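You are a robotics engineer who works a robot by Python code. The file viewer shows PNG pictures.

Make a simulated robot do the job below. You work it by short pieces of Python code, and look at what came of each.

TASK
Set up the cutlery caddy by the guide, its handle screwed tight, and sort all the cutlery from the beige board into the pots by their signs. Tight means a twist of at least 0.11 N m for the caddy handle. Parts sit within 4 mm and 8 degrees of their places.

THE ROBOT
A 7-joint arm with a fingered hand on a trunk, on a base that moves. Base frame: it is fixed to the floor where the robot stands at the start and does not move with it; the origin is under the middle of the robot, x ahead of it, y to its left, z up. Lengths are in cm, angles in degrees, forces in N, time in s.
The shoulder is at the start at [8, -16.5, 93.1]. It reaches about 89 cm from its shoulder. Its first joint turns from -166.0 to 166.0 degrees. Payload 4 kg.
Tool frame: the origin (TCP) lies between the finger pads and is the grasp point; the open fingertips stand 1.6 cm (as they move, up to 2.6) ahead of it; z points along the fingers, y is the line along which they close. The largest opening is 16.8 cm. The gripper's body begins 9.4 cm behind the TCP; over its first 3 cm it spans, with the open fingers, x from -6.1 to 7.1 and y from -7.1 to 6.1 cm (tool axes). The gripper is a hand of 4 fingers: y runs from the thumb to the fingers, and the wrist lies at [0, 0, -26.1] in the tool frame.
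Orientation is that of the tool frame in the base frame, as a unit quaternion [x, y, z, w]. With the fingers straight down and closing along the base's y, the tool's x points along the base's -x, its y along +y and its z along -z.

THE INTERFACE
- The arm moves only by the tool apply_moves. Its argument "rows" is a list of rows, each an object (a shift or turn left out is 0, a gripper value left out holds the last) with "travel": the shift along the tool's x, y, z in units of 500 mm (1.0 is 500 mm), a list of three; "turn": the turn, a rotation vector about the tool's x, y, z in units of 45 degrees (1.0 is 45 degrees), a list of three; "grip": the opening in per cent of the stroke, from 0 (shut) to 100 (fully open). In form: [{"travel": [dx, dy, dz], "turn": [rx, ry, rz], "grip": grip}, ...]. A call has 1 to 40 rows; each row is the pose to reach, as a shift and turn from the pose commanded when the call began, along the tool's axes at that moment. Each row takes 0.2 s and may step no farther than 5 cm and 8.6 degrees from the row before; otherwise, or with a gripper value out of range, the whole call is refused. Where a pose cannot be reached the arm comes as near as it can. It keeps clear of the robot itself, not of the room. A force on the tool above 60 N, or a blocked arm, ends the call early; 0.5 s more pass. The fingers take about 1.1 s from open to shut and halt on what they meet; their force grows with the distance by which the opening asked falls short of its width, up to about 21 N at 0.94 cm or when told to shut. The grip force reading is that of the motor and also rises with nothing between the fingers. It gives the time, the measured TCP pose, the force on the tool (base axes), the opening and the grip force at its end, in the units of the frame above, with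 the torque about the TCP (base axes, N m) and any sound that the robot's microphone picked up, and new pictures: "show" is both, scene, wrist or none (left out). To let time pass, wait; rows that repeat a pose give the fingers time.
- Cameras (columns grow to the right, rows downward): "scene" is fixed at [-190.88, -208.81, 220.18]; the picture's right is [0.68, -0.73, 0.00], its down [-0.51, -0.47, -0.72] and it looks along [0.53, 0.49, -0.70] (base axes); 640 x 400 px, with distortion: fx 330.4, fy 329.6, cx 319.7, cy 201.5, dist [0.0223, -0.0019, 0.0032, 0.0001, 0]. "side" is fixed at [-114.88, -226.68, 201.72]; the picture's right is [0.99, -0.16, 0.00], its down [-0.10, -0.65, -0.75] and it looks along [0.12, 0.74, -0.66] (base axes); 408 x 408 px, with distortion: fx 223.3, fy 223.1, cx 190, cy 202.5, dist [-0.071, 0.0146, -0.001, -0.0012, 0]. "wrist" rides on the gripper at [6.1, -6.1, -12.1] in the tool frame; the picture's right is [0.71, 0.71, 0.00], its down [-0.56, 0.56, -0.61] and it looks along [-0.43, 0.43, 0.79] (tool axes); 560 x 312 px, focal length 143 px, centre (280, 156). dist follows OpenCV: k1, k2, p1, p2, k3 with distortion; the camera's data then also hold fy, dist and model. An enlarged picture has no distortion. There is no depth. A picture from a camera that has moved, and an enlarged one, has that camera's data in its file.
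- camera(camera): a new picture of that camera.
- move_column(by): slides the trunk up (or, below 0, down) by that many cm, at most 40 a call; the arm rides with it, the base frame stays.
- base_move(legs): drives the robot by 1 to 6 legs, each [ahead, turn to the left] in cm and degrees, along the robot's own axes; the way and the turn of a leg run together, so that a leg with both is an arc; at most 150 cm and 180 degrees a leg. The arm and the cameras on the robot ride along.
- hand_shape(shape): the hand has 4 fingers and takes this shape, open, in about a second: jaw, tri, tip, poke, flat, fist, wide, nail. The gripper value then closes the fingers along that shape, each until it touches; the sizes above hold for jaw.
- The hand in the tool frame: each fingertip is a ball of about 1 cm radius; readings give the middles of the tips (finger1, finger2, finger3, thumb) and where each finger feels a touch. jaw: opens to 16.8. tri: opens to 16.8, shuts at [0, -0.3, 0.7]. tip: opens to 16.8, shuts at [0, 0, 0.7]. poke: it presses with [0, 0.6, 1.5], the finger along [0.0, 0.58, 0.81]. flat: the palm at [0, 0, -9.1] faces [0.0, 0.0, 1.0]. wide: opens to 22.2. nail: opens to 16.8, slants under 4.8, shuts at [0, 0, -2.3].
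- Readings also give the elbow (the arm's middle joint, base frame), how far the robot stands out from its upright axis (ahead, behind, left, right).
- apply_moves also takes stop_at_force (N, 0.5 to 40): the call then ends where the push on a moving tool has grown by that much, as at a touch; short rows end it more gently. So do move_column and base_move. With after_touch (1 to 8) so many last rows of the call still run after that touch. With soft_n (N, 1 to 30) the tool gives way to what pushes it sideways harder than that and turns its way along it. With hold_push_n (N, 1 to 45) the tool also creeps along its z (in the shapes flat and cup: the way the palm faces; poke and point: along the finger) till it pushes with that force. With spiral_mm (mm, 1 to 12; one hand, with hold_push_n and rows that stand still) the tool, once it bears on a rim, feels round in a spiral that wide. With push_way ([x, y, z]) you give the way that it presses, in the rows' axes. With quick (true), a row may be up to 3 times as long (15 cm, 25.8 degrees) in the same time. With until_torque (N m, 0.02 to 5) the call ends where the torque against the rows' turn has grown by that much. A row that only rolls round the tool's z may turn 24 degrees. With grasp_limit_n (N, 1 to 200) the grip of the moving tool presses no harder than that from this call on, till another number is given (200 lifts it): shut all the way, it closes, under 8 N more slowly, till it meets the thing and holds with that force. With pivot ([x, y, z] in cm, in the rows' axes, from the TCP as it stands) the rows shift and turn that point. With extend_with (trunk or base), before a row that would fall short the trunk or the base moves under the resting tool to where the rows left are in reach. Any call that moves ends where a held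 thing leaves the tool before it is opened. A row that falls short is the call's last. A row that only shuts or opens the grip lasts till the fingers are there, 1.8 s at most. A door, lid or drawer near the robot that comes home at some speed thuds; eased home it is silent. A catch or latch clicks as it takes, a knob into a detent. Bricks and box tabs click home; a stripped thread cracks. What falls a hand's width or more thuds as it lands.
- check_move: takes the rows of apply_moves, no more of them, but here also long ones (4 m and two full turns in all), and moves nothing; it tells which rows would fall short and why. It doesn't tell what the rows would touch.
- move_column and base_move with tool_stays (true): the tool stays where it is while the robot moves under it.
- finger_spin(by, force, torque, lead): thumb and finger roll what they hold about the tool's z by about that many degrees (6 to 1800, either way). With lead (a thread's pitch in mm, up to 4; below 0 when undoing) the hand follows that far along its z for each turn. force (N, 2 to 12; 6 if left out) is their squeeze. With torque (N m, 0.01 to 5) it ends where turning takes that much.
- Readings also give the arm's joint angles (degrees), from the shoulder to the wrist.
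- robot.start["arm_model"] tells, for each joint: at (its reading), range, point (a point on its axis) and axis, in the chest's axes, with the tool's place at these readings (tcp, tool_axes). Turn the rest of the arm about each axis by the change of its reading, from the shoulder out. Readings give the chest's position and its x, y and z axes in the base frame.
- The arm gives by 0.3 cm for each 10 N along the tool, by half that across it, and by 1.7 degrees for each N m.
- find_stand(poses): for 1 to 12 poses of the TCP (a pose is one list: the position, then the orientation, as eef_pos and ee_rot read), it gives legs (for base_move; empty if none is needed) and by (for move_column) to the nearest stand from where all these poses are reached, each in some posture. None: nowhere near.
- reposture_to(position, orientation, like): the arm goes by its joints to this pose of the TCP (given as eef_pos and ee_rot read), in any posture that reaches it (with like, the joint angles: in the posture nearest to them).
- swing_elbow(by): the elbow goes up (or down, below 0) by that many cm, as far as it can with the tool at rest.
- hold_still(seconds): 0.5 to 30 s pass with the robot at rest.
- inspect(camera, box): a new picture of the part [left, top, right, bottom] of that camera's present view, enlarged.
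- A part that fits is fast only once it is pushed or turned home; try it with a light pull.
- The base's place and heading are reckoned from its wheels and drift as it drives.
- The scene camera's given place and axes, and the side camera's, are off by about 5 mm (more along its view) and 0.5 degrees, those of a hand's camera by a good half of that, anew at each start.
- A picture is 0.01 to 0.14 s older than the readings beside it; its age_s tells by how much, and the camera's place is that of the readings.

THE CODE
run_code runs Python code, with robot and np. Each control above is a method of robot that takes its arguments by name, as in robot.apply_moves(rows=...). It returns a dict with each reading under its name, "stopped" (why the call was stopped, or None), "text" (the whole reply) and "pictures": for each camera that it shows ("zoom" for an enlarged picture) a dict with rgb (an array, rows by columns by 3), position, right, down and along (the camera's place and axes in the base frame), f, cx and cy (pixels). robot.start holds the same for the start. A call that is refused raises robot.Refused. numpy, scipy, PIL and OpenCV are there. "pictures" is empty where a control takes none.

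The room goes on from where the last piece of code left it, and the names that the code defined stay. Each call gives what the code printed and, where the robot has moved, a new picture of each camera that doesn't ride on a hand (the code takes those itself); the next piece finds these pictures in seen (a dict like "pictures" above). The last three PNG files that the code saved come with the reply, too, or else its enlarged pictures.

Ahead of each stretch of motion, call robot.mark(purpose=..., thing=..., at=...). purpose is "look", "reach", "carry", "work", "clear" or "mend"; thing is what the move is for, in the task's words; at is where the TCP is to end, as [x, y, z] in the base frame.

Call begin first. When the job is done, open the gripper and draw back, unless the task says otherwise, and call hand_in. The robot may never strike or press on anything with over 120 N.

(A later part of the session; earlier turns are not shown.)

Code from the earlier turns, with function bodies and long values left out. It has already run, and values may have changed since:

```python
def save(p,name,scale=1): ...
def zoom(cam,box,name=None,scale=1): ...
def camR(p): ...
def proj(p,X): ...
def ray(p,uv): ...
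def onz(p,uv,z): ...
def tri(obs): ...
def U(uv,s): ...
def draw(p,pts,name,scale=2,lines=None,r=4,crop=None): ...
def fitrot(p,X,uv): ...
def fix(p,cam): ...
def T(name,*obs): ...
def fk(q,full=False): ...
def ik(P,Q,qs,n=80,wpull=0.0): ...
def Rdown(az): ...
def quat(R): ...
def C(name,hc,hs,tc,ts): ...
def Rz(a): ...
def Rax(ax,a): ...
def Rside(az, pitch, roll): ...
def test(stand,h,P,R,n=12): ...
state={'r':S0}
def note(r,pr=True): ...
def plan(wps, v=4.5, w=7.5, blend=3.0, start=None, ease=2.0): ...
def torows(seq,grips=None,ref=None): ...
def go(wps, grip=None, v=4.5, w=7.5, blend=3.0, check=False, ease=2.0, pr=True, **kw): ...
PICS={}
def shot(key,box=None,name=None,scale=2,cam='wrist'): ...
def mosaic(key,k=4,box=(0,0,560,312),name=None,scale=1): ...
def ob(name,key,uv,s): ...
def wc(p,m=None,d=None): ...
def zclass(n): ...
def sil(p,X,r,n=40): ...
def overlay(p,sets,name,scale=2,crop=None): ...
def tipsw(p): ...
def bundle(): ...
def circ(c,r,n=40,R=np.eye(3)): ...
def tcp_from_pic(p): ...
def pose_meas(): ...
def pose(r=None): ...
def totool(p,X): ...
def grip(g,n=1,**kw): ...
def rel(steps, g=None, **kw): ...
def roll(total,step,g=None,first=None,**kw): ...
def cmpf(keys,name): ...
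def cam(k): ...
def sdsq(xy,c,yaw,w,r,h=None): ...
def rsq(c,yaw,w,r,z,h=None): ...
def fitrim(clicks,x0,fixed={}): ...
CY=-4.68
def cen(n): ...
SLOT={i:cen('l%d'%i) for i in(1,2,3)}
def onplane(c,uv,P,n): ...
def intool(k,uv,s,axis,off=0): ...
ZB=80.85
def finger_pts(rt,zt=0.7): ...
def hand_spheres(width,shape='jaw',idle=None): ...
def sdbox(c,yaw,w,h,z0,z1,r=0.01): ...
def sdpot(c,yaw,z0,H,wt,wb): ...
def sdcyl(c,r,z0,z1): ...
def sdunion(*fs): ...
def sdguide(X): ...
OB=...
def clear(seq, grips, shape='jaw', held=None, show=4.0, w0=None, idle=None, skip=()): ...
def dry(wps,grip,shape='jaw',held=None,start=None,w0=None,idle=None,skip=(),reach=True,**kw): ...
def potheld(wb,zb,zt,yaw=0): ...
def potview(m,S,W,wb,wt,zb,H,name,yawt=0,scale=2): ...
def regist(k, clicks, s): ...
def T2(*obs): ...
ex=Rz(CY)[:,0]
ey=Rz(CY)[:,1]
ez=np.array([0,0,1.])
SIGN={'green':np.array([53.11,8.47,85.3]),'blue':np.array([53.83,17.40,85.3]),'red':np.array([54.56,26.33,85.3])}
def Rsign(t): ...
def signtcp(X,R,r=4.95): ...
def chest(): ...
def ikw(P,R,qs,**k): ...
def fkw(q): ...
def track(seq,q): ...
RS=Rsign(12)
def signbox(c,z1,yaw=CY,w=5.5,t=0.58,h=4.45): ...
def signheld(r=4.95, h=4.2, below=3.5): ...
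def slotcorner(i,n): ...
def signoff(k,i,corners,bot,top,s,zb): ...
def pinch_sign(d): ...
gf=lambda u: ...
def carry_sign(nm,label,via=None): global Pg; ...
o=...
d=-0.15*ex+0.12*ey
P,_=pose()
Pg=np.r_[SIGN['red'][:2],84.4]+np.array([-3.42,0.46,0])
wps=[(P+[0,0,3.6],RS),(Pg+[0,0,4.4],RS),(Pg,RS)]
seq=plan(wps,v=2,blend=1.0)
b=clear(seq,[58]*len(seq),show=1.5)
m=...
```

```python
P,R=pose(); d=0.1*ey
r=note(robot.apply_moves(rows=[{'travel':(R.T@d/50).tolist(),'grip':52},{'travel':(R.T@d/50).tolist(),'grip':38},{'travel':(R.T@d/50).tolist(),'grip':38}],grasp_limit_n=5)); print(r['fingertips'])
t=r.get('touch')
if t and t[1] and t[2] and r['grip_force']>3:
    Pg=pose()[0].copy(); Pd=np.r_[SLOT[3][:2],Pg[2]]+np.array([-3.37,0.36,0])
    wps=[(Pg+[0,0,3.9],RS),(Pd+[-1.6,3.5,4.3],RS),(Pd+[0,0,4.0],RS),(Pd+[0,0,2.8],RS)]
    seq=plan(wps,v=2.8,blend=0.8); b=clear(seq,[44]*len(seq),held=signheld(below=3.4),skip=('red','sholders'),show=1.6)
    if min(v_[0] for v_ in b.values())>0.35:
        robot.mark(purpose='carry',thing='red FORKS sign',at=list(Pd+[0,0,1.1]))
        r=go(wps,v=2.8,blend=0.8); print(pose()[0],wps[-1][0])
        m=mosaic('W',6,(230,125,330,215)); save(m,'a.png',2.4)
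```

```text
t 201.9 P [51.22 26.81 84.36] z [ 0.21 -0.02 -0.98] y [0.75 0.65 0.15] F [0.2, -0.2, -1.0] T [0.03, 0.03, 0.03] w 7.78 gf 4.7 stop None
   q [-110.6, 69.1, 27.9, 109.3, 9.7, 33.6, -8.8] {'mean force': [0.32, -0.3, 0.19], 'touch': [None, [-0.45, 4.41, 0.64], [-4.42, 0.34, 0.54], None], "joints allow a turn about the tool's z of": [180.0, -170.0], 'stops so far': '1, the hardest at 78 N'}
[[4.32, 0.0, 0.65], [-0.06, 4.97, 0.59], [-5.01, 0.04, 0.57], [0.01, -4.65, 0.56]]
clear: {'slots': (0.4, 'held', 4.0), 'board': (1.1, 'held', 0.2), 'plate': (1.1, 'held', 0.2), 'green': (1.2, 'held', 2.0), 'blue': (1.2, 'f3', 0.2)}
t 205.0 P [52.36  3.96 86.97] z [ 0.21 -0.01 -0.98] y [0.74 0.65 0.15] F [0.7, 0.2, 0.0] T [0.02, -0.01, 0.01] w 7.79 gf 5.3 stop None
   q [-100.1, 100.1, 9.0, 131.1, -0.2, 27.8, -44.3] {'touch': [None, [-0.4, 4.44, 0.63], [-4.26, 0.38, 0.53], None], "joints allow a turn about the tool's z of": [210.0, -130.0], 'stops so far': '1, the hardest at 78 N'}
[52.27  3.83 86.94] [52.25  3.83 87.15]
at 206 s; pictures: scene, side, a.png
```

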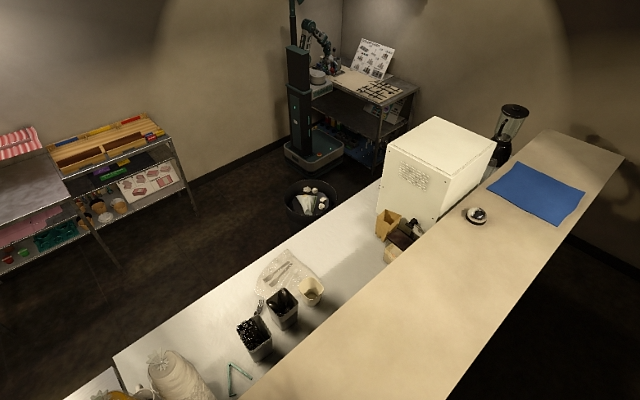

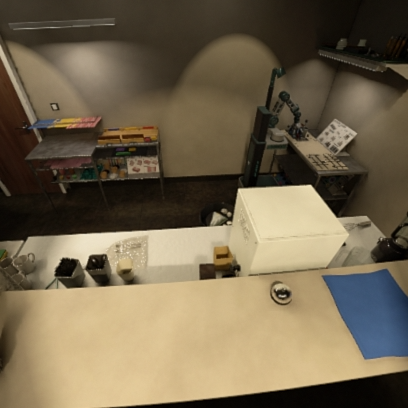

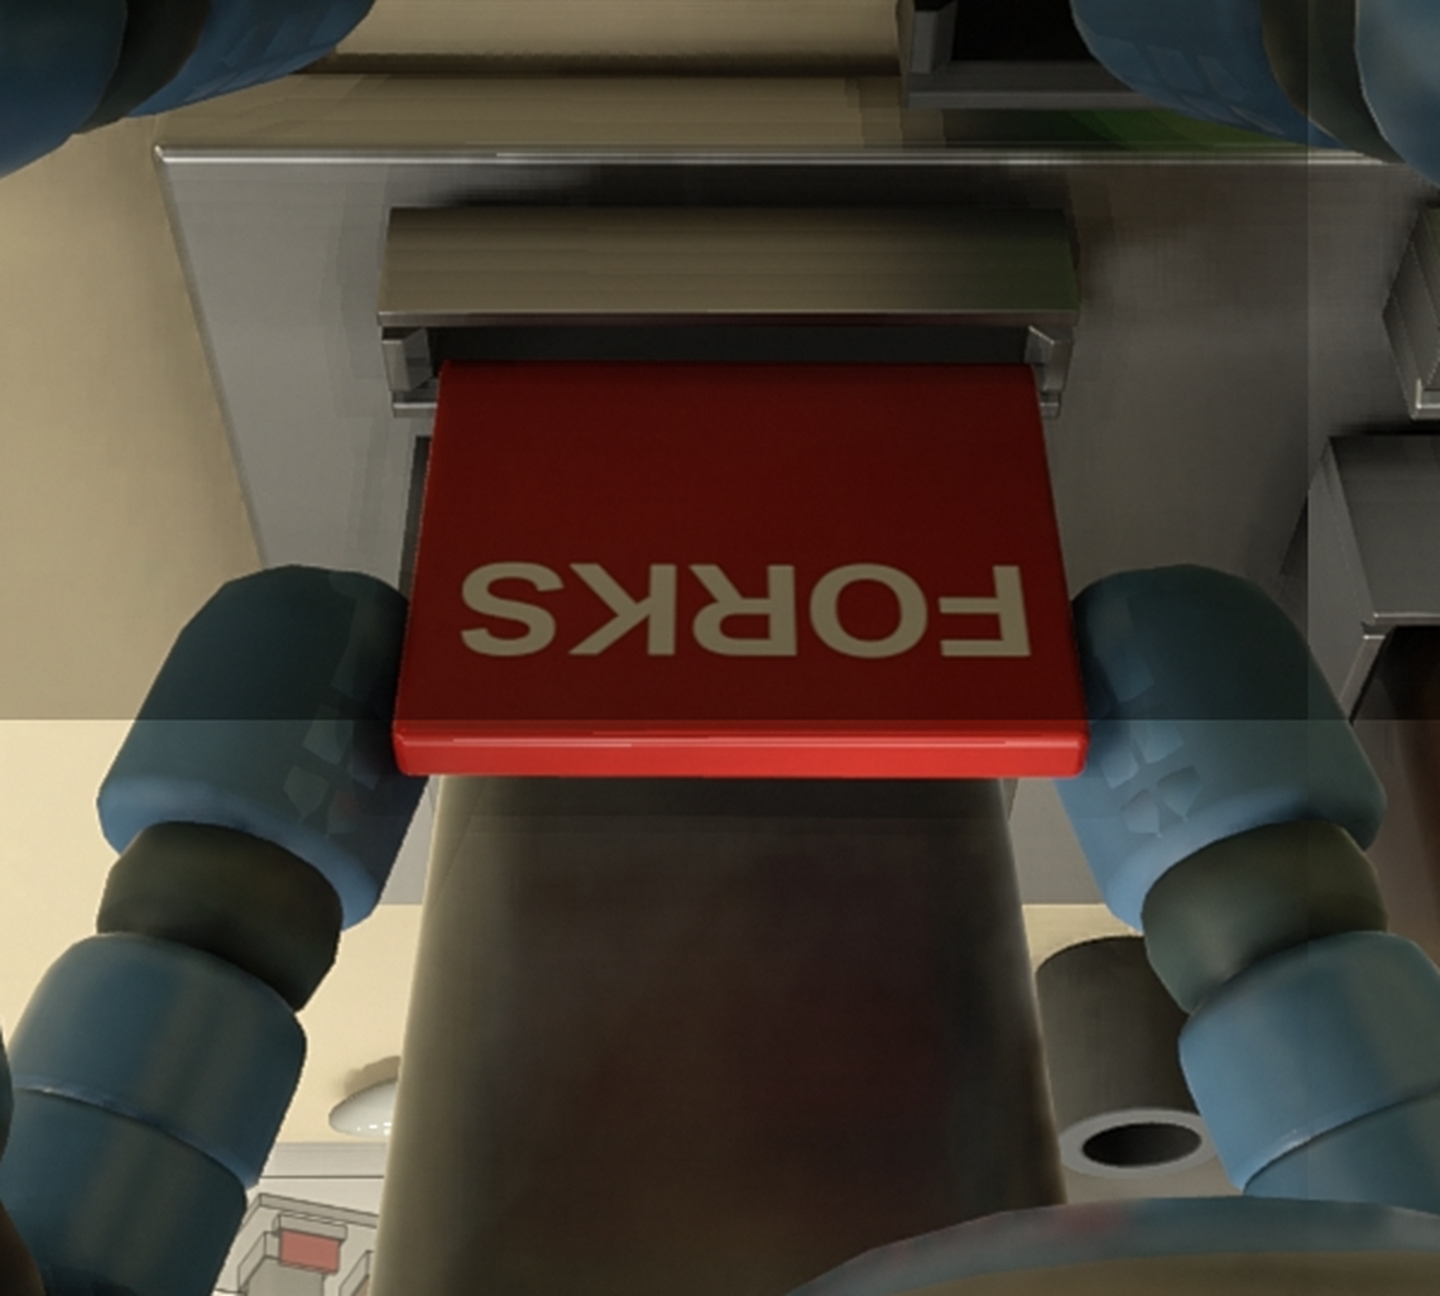

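```python
o=signoff('W',3,dict(nr=(377,312),nl=(1080,313),fr=(393,416),fl=(1059,417)),[(441,361),(1033,364)],[(398,774),(1083,778)],2.4,ZB+pose()[0][2]-Pg[2]+0.09); print(o)
d=-np.clip(o[0],-0.15,0.15)*0.7*ex-o[1]*ey; print(d)
r=rel([d,d-0.1*ez]+[d-ez*z for z in (0.3,0.55,0.8,1.05,1.25,1.42,1.57)],stop_at_force=4)
print(pose()[0],'expected z',Pg[2]+1.1)
m=mosaic('X',6,(230,125,330,215)); save(m,'a.png',1.6)
```

```text
pic bias [-0.09 -0.05  0.  ] bottom front (want -0.29) [-0.2  -2.7  -0.17  2.88] top back (want +0.29) [ 0.27 -2.75  0.34  2.92]
[0.11 0.09]
[-0.08 -0.08  0.  ]
t 210.6 P [52.18  3.88 85.67] z [ 0.21 -0.01 -0.98] y [0.74 0.65 0.15] F [1.0, 0.3, 0.5] T [-0.02, -0.02, 0.01] w 7.81 gf 5.2 stop None
   q [-105.1, 104.6, 13.7, 128.9, 0.0, 25.3, -43.9] {'touch': [None, [-0.37, 4.4, 0.58], [-4.41, 0.35, 0.6], None], "joints allow a turn about the tool's z of": [210.0, -130.0], 'stops so far': '1, the hardest at 78 N'}
[52.22  3.82 85.61] expected z 85.44642595467317
at 212 s; pictures: scene, side, a.png
```

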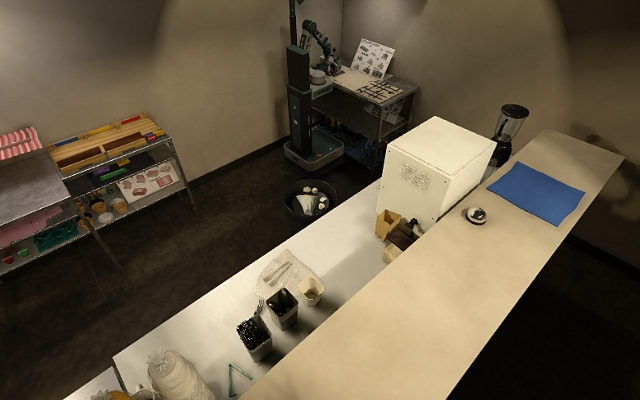

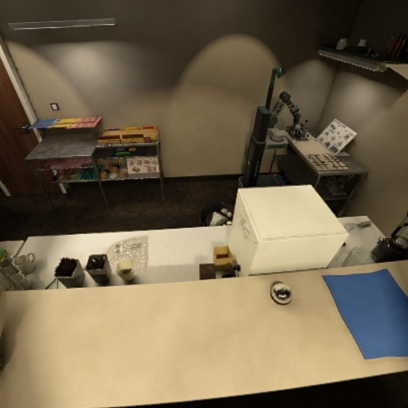

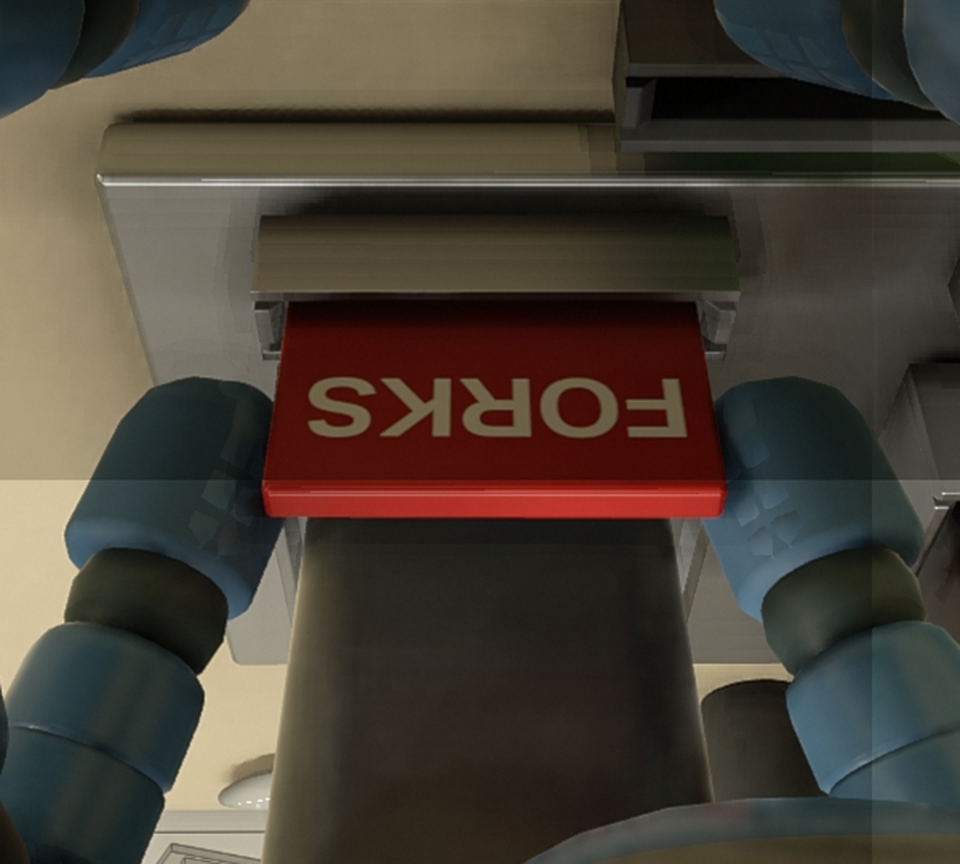

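```python
OB['red']=sdbox(SLOT[3],CY,0.6,5.6,82,86.3)
regist('T',dict(l3_nr=(521,435),l3_nl=(696,435),l2_nr=(788,435),l2_nl=(962,435),s3_nr=(529,519),s3_nl=(702,519),s2_nr=(779,519),s2_nl=(951,519),holder=(768,713),s3_fl=(703,623),s2_fr=(774,623)),1.3)
regist('Rw',dict(l3_nr=(624,329),l3_nl=(842,330),l3_fr=(628,388),l3_fl=(838,388),l2_nr=(959,332),l2_nl=(1177,334),l2_fr=(950,390),l2_fl=(1161,391),l1_nr=(1295,335),l1_nl=(1507,337),l1_fr=(1272,392),base_nr=(557,299),s3_nr=(626,462),s3_nl=(839,462),s2_nr=(943,463),s2_nl=(1155,464)),1.3)
for nm,obs in dict(end=[('B6',(1535,360),1.5),('G6',(955,1222),1.5),('Sw',(1472,88),1.4),('Rw',(1503,86),1.3),('T',(1238,248),1.3)],
 jn=[('B6',(1296,173),1.5),('G6',(1094,1021),1.5),('I',(218,226),1.3),('Sw',(1099,44),1.4),('Rw',(1257,58),1.3),('T',(1026,241),1.3)],
 jf=[('B6',(1277,209),1.5),('G6',(1078,1017),1.5),('I',(236,226),1.3),('Sw',(1082,89),1.4),('Rw',(1247,86),1.3),('T',(1022,259),1.3)],
 tip=[('G6',(1163,884),1.5),('I',(243,360),1.3),('Sw',(874,72),1.4),('Rw',(1111,72),1.3),('T',(904,247),1.3)]).items(): print(nm,*T2(*obs))
print('board edge corner',*T2(('T',(1517,150),1.3),('G6',(936,1394),1.5)))
save(PICS['T6'],'a.png',2.8); save(PICS['Y2'],'b.png',2.2)
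z=shot('sd18',[292,136,300,144],'c.png',2.5,cam='side')
```

```text
T pose corr [-0.06 -0.06 -0.17 -0.08  0.06 -0.1 ]
Rw pose corr [-0.13  0.04  0.04  0.09  0.13  0.08]
end [50.9  25.39 80.91] [0.04 0.06 0.02 0.06 0.07]
jn [49.88 18.05 81.45] [0.02 0.02 0.05 0.04 0.06 0.1 ]
jf [50.43 18.05 81.4 ] [0.03 0.1  0.08 0.08 0.09 0.1 ]
tip [49.87 14.19 81.37] [0.12 0.04 0.1  0.04 0.09]
board edge corner [48.6  32.91 80.59] [0.02 0.02]
at 214 s; pictures: a.png, b.png, c.png
```

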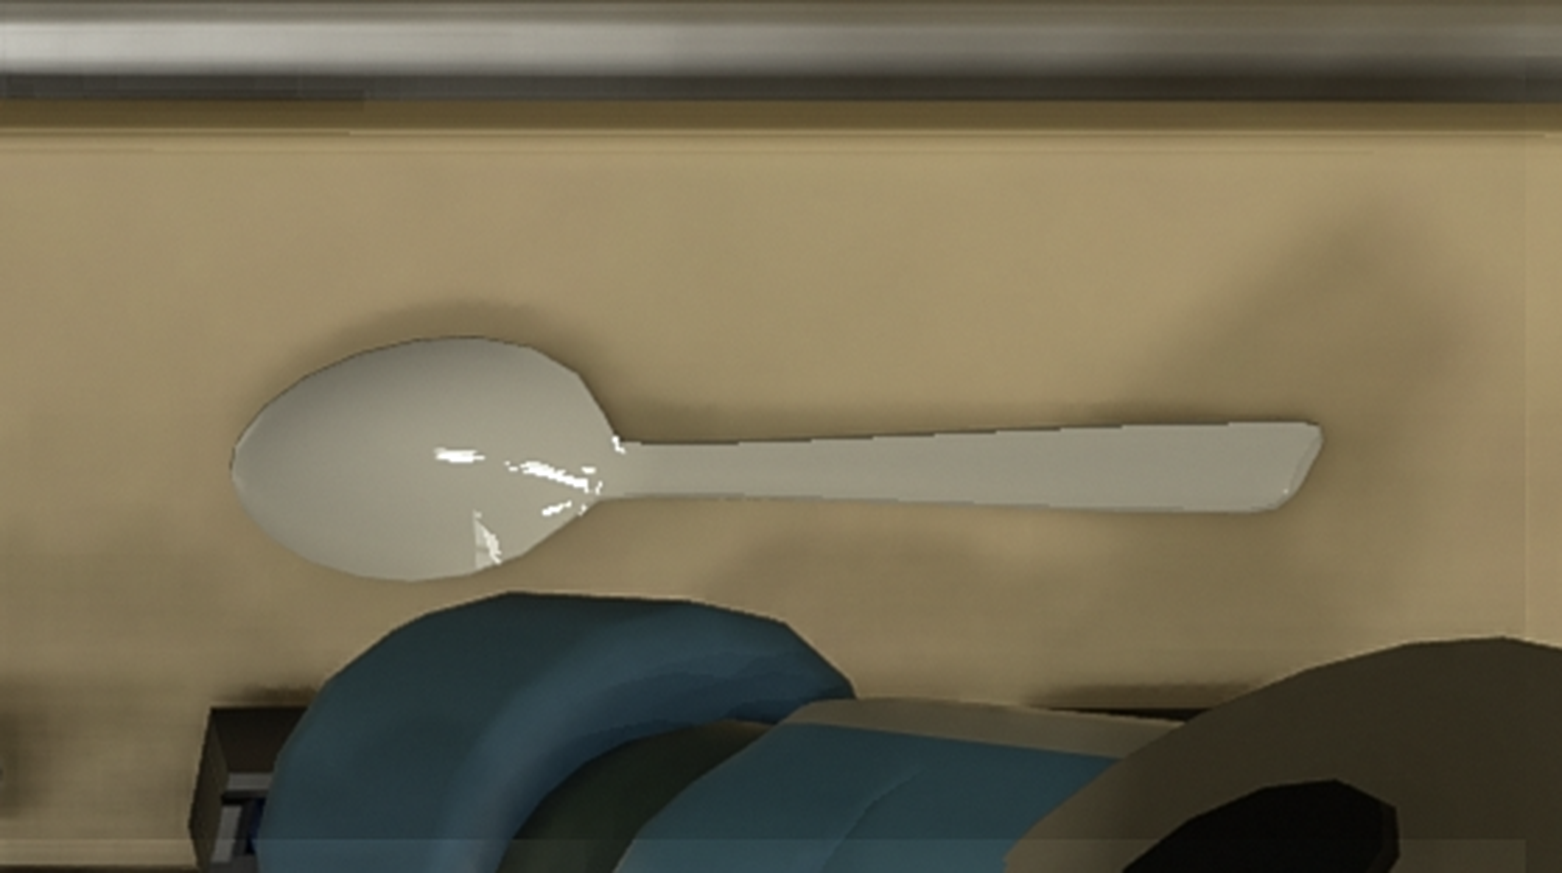

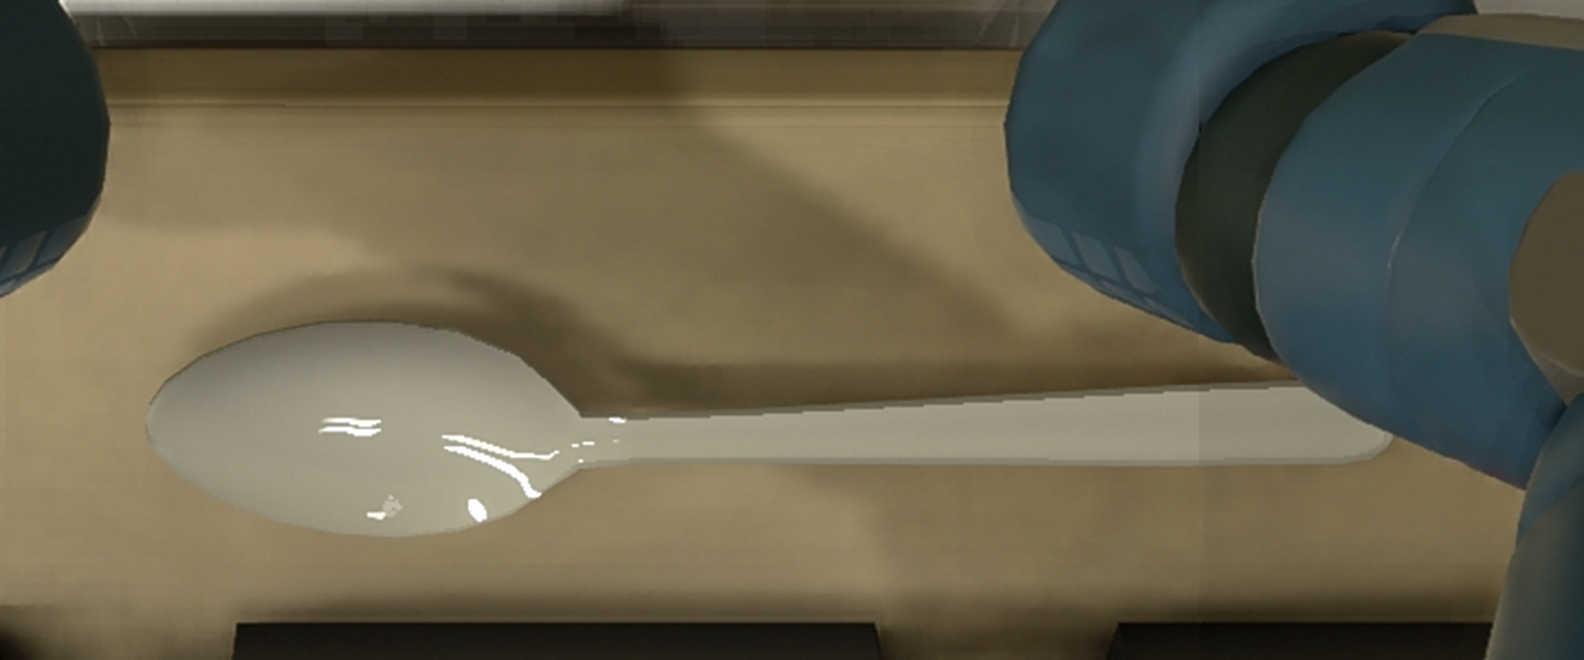

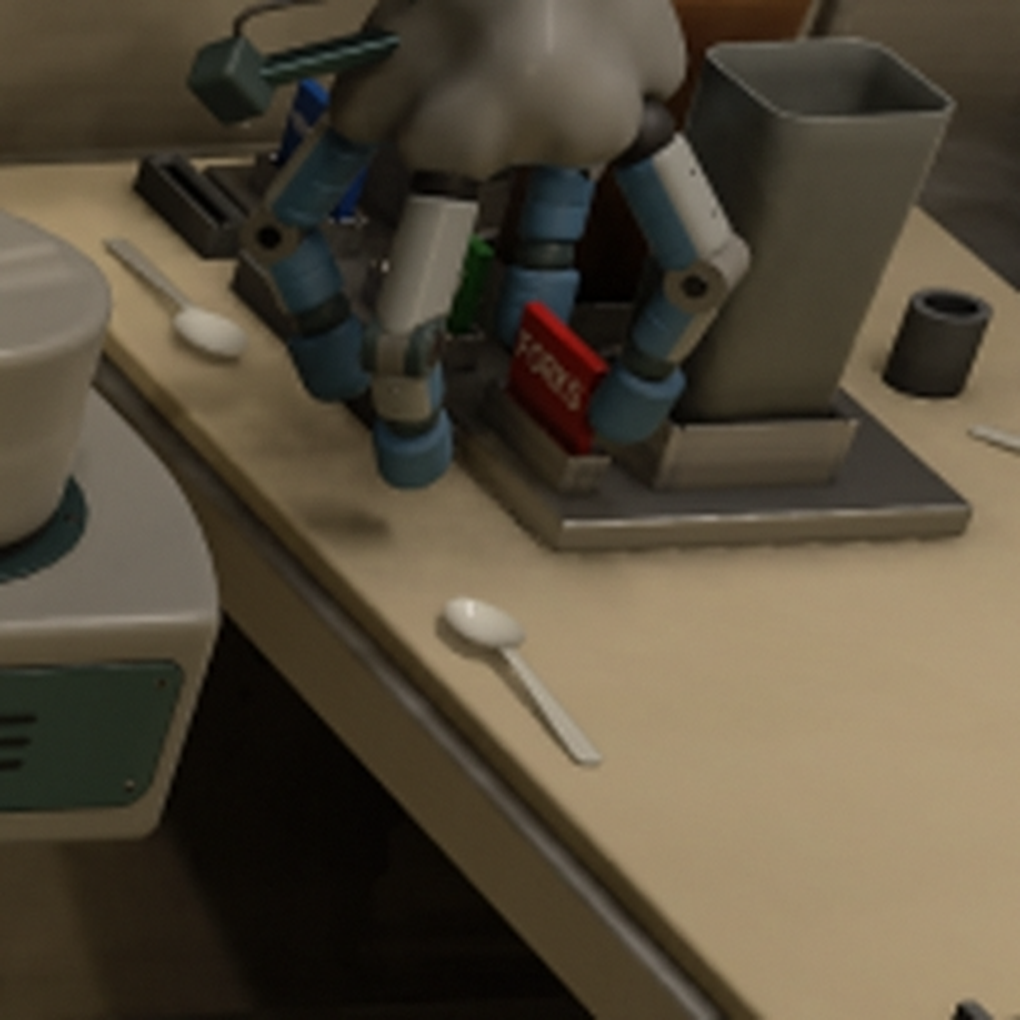

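```python
ZT=81.42
def tsp(name,end=None,jn=None,tip=None):
    g=lambda L,z: None if not L else np.array([onz(cam(k),U(uv,s),z) for k,uv,s in L])
    e,j,t=g(end,80.93),g(jn,ZT),g(tip,ZT-0.03); print(name,'end',e,'jn',j,'tip',t,sep='\n')
    a=e.mean(0) if e is not None else j.mean(0); d=(t.mean(0)-a)[:2]; d/=np.linalg.norm(d)
    c=t.mean(0)[:2]-2.0*d if j is None else (t.mean(0)[:2]+j.mean(0)[:2])/2
    TS[name]=(c,np.degrees(np.arctan2(d[1],d[0]))); print('->',TS[name])
TS={'t2':(np.array([50.02,16.14]),-95.25)}
tsp('t1',end=[('m1',(951,472),1)],jn=[('T',(168,234),1.3),('Rw',(225,36),1.3),('A',(900,97),1.4)],tip=[('T',(294,247),1.3),('Rw',(376,48),1.3),('A',(968,196),1.4)])
tsp('t3',end=[('B6',(387,1074),1.5),('A6',(413,921),2)],jn=[('B6',(140,1110),1.5),('A6',(135,896),2)],tip=[('B6',(16,1122),1.5),('A',(611,742),1.4)])
tsp('t4',end=[('N',(175,213),1.4),('Q',(660,400),1.3)],tip=[('zc',(798,270),2.5),('zs2',(803,498),3)])
save(PICS['Qw'],'a.png',1.8)
```

```text
t1
end
[[ 46.29 -16.33  80.93]]
jn
[[47.49 -9.6  81.42]
 [47.47 -9.44 81.42]
 [47.54 -9.43 81.42]]
tip
[[48.22 -5.76 81.39]
 [47.98 -5.54 81.39]
 [48.35 -5.59 81.39]]
-> (array([47.84, -7.56]), np.float64(79.94716839835496))
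t3
end
[[73.77  4.89 80.93]
 [73.69  4.85 80.93]]
jn
[[76.63 -1.99 81.42]
 [76.76 -1.93 81.42]]
tip
[[78.03 -5.54 81.39]
 [78.15 -5.46 81.39]]
-> (array([77.39, -3.73]), np.float64(-67.18985062072555))
t4
end
[[ 68.34 -32.11  80.93]
 [ 68.3  -32.21  80.93]]
jn
None
tip
[[ 76.59 -39.85  81.39]
 [ 76.3  -39.75  81.39]]
-> (array([ 74.99, -38.43]), np.float64(-43.24597479231788))
at 214 s; pictures: a.png
```

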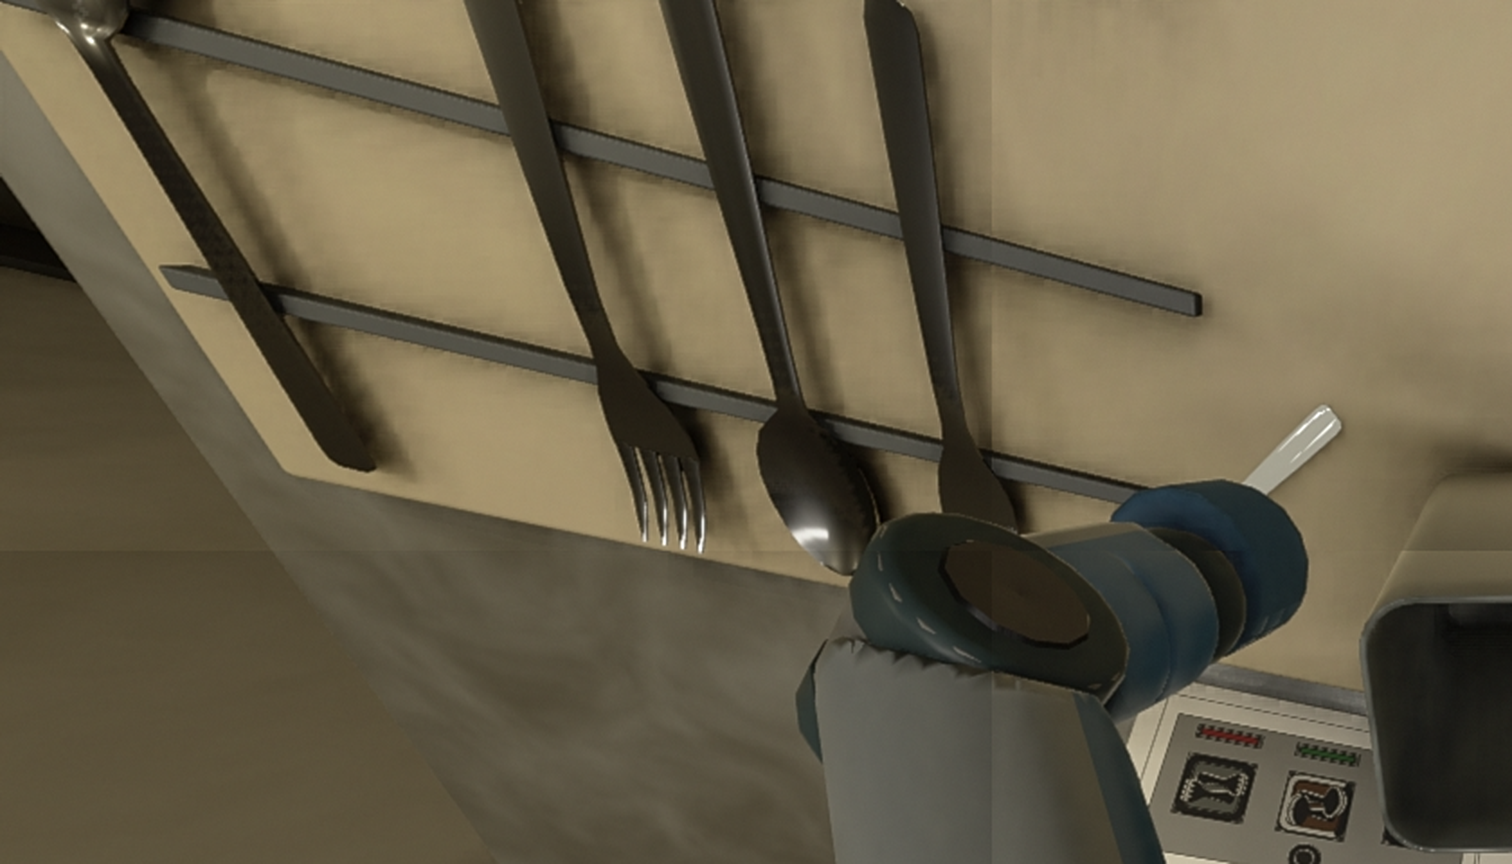

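```python
def Rpick(head,k):
    # fingers down on the diagonals; camera lies k*90 deg anticlockwise from the head's direction
    return Rdown(head+90*k-225)
def htool(R,head): return R.T@(-Rz(head)[:,0])
def Rdrop(h,A,p):
    A_,p_=np.radians([A,p]); z=np.array([np.cos(p_)*np.cos(A_),np.cos(p_)*np.sin(A_),-np.sin(p_)]); hw=np.array([-np.sin(p_)*np.cos(A_),-np.sin(p_)*np.sin(A_),-np.cos(p_)])
    zt=np.array([0,0,1.]); h=np.array([h[0],h[1],0]);h/=np.linalg.norm(h)
    return np.c_[z,hw,np.cross(z,hw)]@np.c_[zt,h,np.cross(zt,h)].T
def tspline(c,head,z=ZT):
    t=np.linspace(0,2*np.pi,30); B=Rz(head)
    return [np.r_[c,z]+np.c_[1.95*np.cos(t),1.2*np.sin(t),0*t]@B.T, np.r_[c,z]+np.array([[-1.95,0.25,0],[-9.3,0.5,-0.5],[-9.3,-0.5,-0.5],[-1.95,-0.25,0]])@B.T]
robot.mark(purpose='clear',thing='red FORKS sign',at=[52,3.5,89.5])
r=grip(58)
c,head=TS['t1']; Rp=Rpick(head,1); P,_=pose()
wps=[(P+[-0.1,0,3.8],RS),([49,-2,90],Rp),(np.r_[c,85.8],Rp)]
gf=lambda u:np.interp(u,[1.3,2.5],[58,28])
dry(wps,gf,v=3,blend=1.5)
robot.mark(purpose='reach',thing='teaspoon',at=[*c,82.4])
r=go(wps,gf,v=3,blend=1.5); print(pose()[0],r['fingertips'])
m=mosaic('a1',6,(200,95,350,195)); cm=wc(m); overlay(cm,[(cm,tspline(c,head),(255,0,255))],'a.png',1.7)
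```

```text
t 214.9 P [52.14  3.89 85.66] z [ 0.21 -0.01 -0.98] y [0.74 0.65 0.15] F [0.4, 0.0, -0.7] T [0.0, 0.01, -0.02] w 9.73 gf 0.1 stop None
   q [-105.1, 104.6, 13.7, 128.9, 0.0, 25.3, -43.9] {'mean force': [0.47, -0.16, 0.36], "joints allow a turn about the tool's z of": [210.0, -130.0], 'stops so far': '1, the hardest at 78 N'}
clear: {'red': (0.3, 'f3', 0.2), 'grey': (0.9, 'f2', 1.4), 'brown': (1.4, 'f2', 0.7), 'sockets': (2.0, 'f3', 0.2), 'green': (2.0, 'f2', 0.2), 'slots': (2.3, 'f3', 0.2), 'board': (3.1, 'th', 0.2), 'sholders': (3.5, 'f1', 0.2), 'plate': (3.6, 'f3', 0.2)}
8 rows; every row is in reach
t 217.0 P [47.85 -7.6  85.91] z [-0. -0. -1.] y [ 0.82  0.57 -0.  ] F [-0.3, -0.5, 0.1] T [0.0, 0.05, 0.02] w 4.53 gf 0.0 stop None
   q [-91.2, 114.0, 13.0, 127.5, 0.2, 39.4, -62.1] {"joints allow a turn about the tool's z of": [230.0, -110.0], 'stops so far': '1, the hardest at 78 N'}
[47.91 -7.63 85.94] [[2.89, -0.02, 0.68], [-0.01, 2.98, 0.62], [-3.04, -0.06, 0.5], [-0.01, -3.11, 0.56]]
at 217 s; pictures: scene, side, a.png
```

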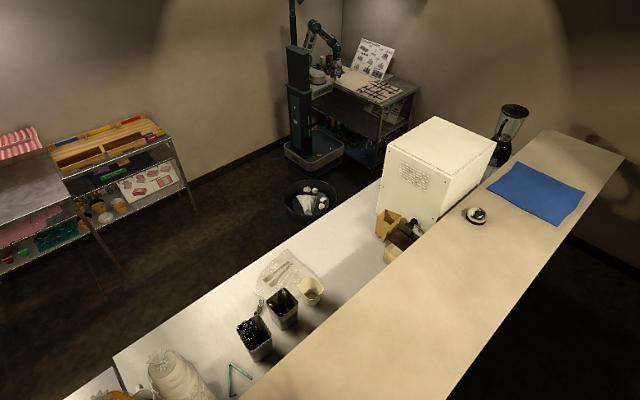

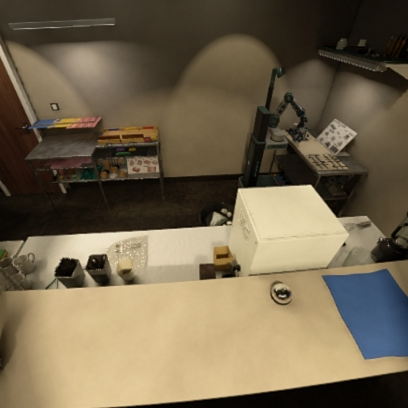

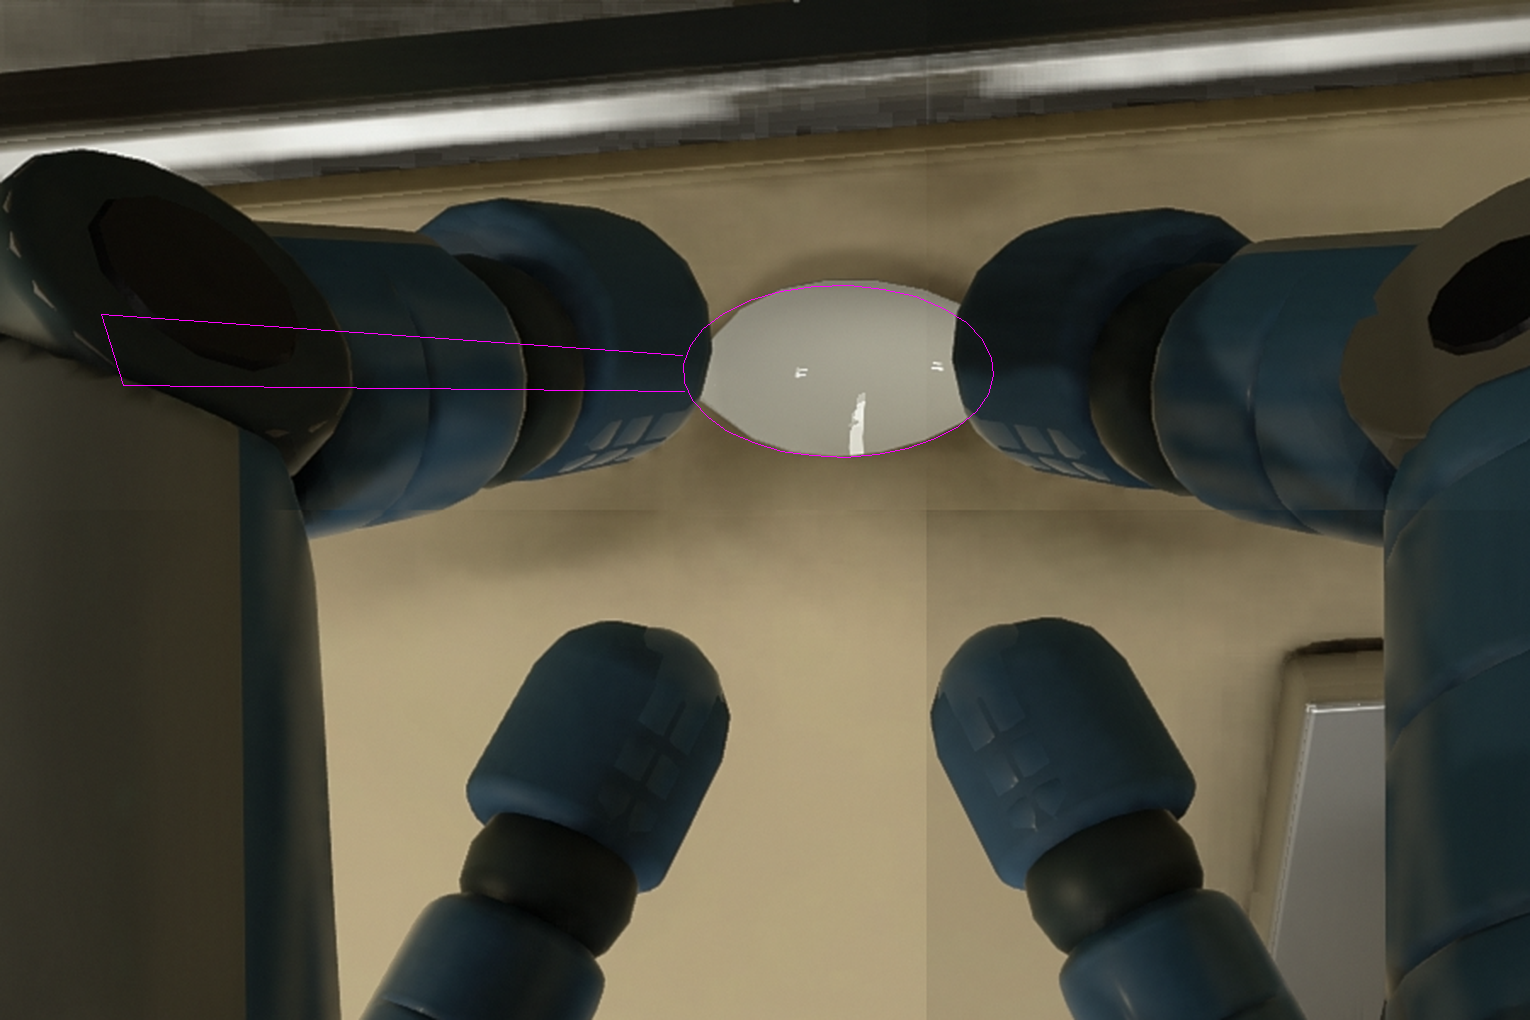

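```python
c=np.array([47.83,-7.45]); P,_=pose(); d=np.r_[c-P[:2],0]
r=rel([d*min(1,(i+1)/2)+ez*(z-P[2]) for i,z in enumerate((85.2,84.4,83.6,83.0,82.7,82.5,82.38,82.26,82.14,82.02))],stop_at_force=2.5)
print(pose()[0],r['fingertips'])
m=mosaic('a2',6,(225,115,335,195),name='a.png',scale=2)
```

```text
t 219.1 P [47.72 -7.23 82.96] z [-0. -0. -1.] y [ 0.82  0.57 -0.  ] F [-0.2, 1.0, 0.4] T [-0.02, 0.0, -0.02] w 4.74 gf 0.1 stop stopped in row 6: the force on the tool changed by as much as was asked; the commanded pose now lies on the row's line, as far along as the tool got
   q [-93.1, 115.1, 18.2, 127.7, 0.2, 34.0, -61.2] {'touch': [[3.41, 0.35, 1.68], None, None, None], "joints allow a turn about the tool's z of": [230.0, -110.0], 'stops so far': '1, the hardest at 78 N', 'stopped in row 6': "the force on the tool changed by as much as was asked; the commanded pose now lies on the row's line, as far along as the tool got"}
[47.79 -7.3  82.91] [[3.27, -0.02, 0.57], [-0.04, 3.31, 0.57], [-3.4, 0.03, 0.66], [-0.01, -3.31, 0.74]]
at 219 s; pictures: scene, side, a.png
```

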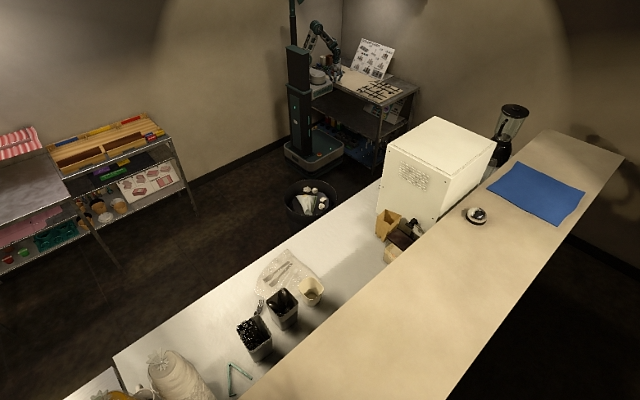

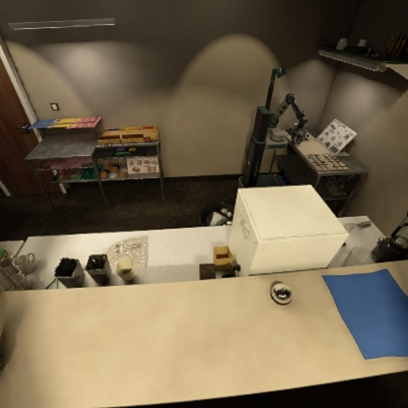

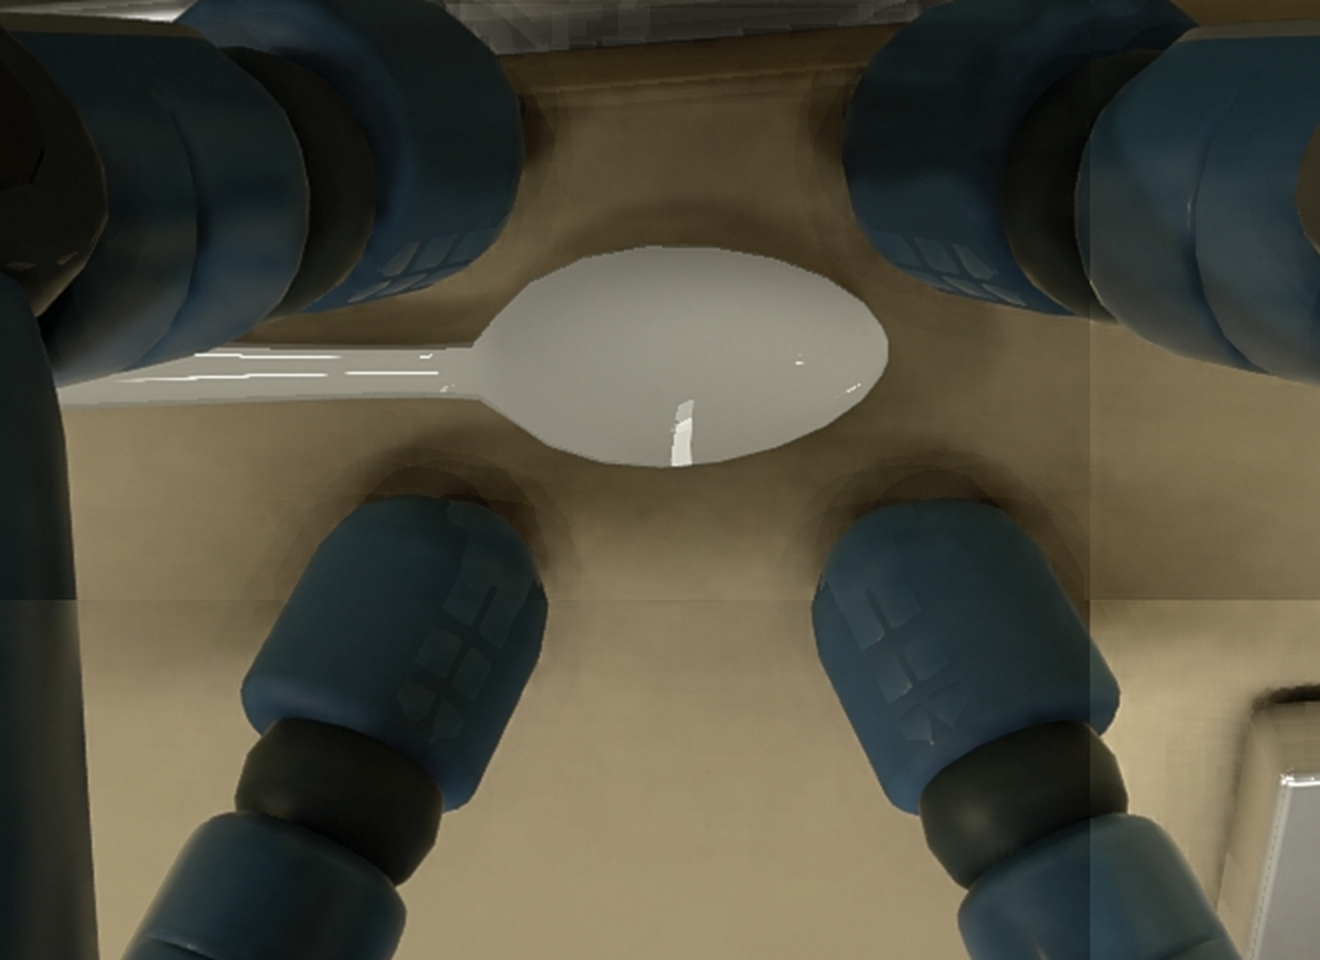

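```python
cm=wc(PICS['a2'])
for z in(81.0,81.4,81.8,82.2):
    j,t=onz(cm,U((478,373),2),z),onz(cm,U((888,352),2),z); a,b=onz(cm,U((675,246),2),z),onz(cm,U((675,466),2),z)
    print(z,'len',np.linalg.norm(j-t).round(2),'wid',np.linalg.norm(a-b).round(2),'centre',(j+t)/2,totool(PICS['a2'],(j+t)/2))
cm=wc(PICS['Y2'])
for z in(81.4,81.8):
    j,t=onz(cm,U((581,441),2.2),z),onz(cm,U((146,425),2.2),z); print('t2 len',z,np.linalg.norm(j-t).round(2),(j+t)/2)
print('jn',*T2(('a2',(478,373),2),('T',(168,234),1.3),('Rw',(225,36),1.3),('A',(900,97),1.4)))
print('tip',*T2(('a2',(888,352),2),('T',(294,247),1.3),('Rw',(376,48),1.3),('A',(968,196),1.4)))
z=shot('sd19',[294,138,304,148],'a.png',2.5,cam='side'); z=shot('sc19',[326,66,342,80],'b.png',2,cam='scene')
P,R=pose(); tw=P+np.array(state['r']['fingertips'])@R.T
c_=cam('sd19'); overlay(c_,[(c_,[sil(c_,X,1.0) for X in tw],(255,255,0)),(c_,tspline(np.array([47.83,-7.45]),80),(255,0,255))],'a.png',3)
print(state['r']['chest position'],state['r']['chest axes'])
```

```text
81.0 len 3.92 wid 2.5 centre [48.03 -7.37 81.  ] [-0.13  0.15  1.88]
81.4 len 3.81 wid 2.42 centre [47.77 -7.33 81.4 ] [ 0.05 -0.04  1.48]
81.8 len 3.69 wid 2.35 centre [47.51 -7.29 81.8 ] [ 0.23 -0.23  1.08]
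82.2 len 3.58 wid 2.28 centre [47.26 -7.25 82.2 ] [ 0.41 -0.42  0.68]
t2 len 81.4 3.83 [50.11 16.23 81.4 ]
t2 len 81.8 3.71 [49.78 16.3  81.8 ]
jn [47.49 -9.37 81.56] [0.18 0.13 0.01 0.09]
tip [48.13 -5.56 81.44] [0.2  0.16 0.14 0.23]
[14.02, -9.9, 106.95] [[0.9975, -0.0706, 0.0], [0.0706, 0.9975, -0.0001], [0.0, 0.0001, 1.0]]
at 219 s; pictures: b.png, a.png
```

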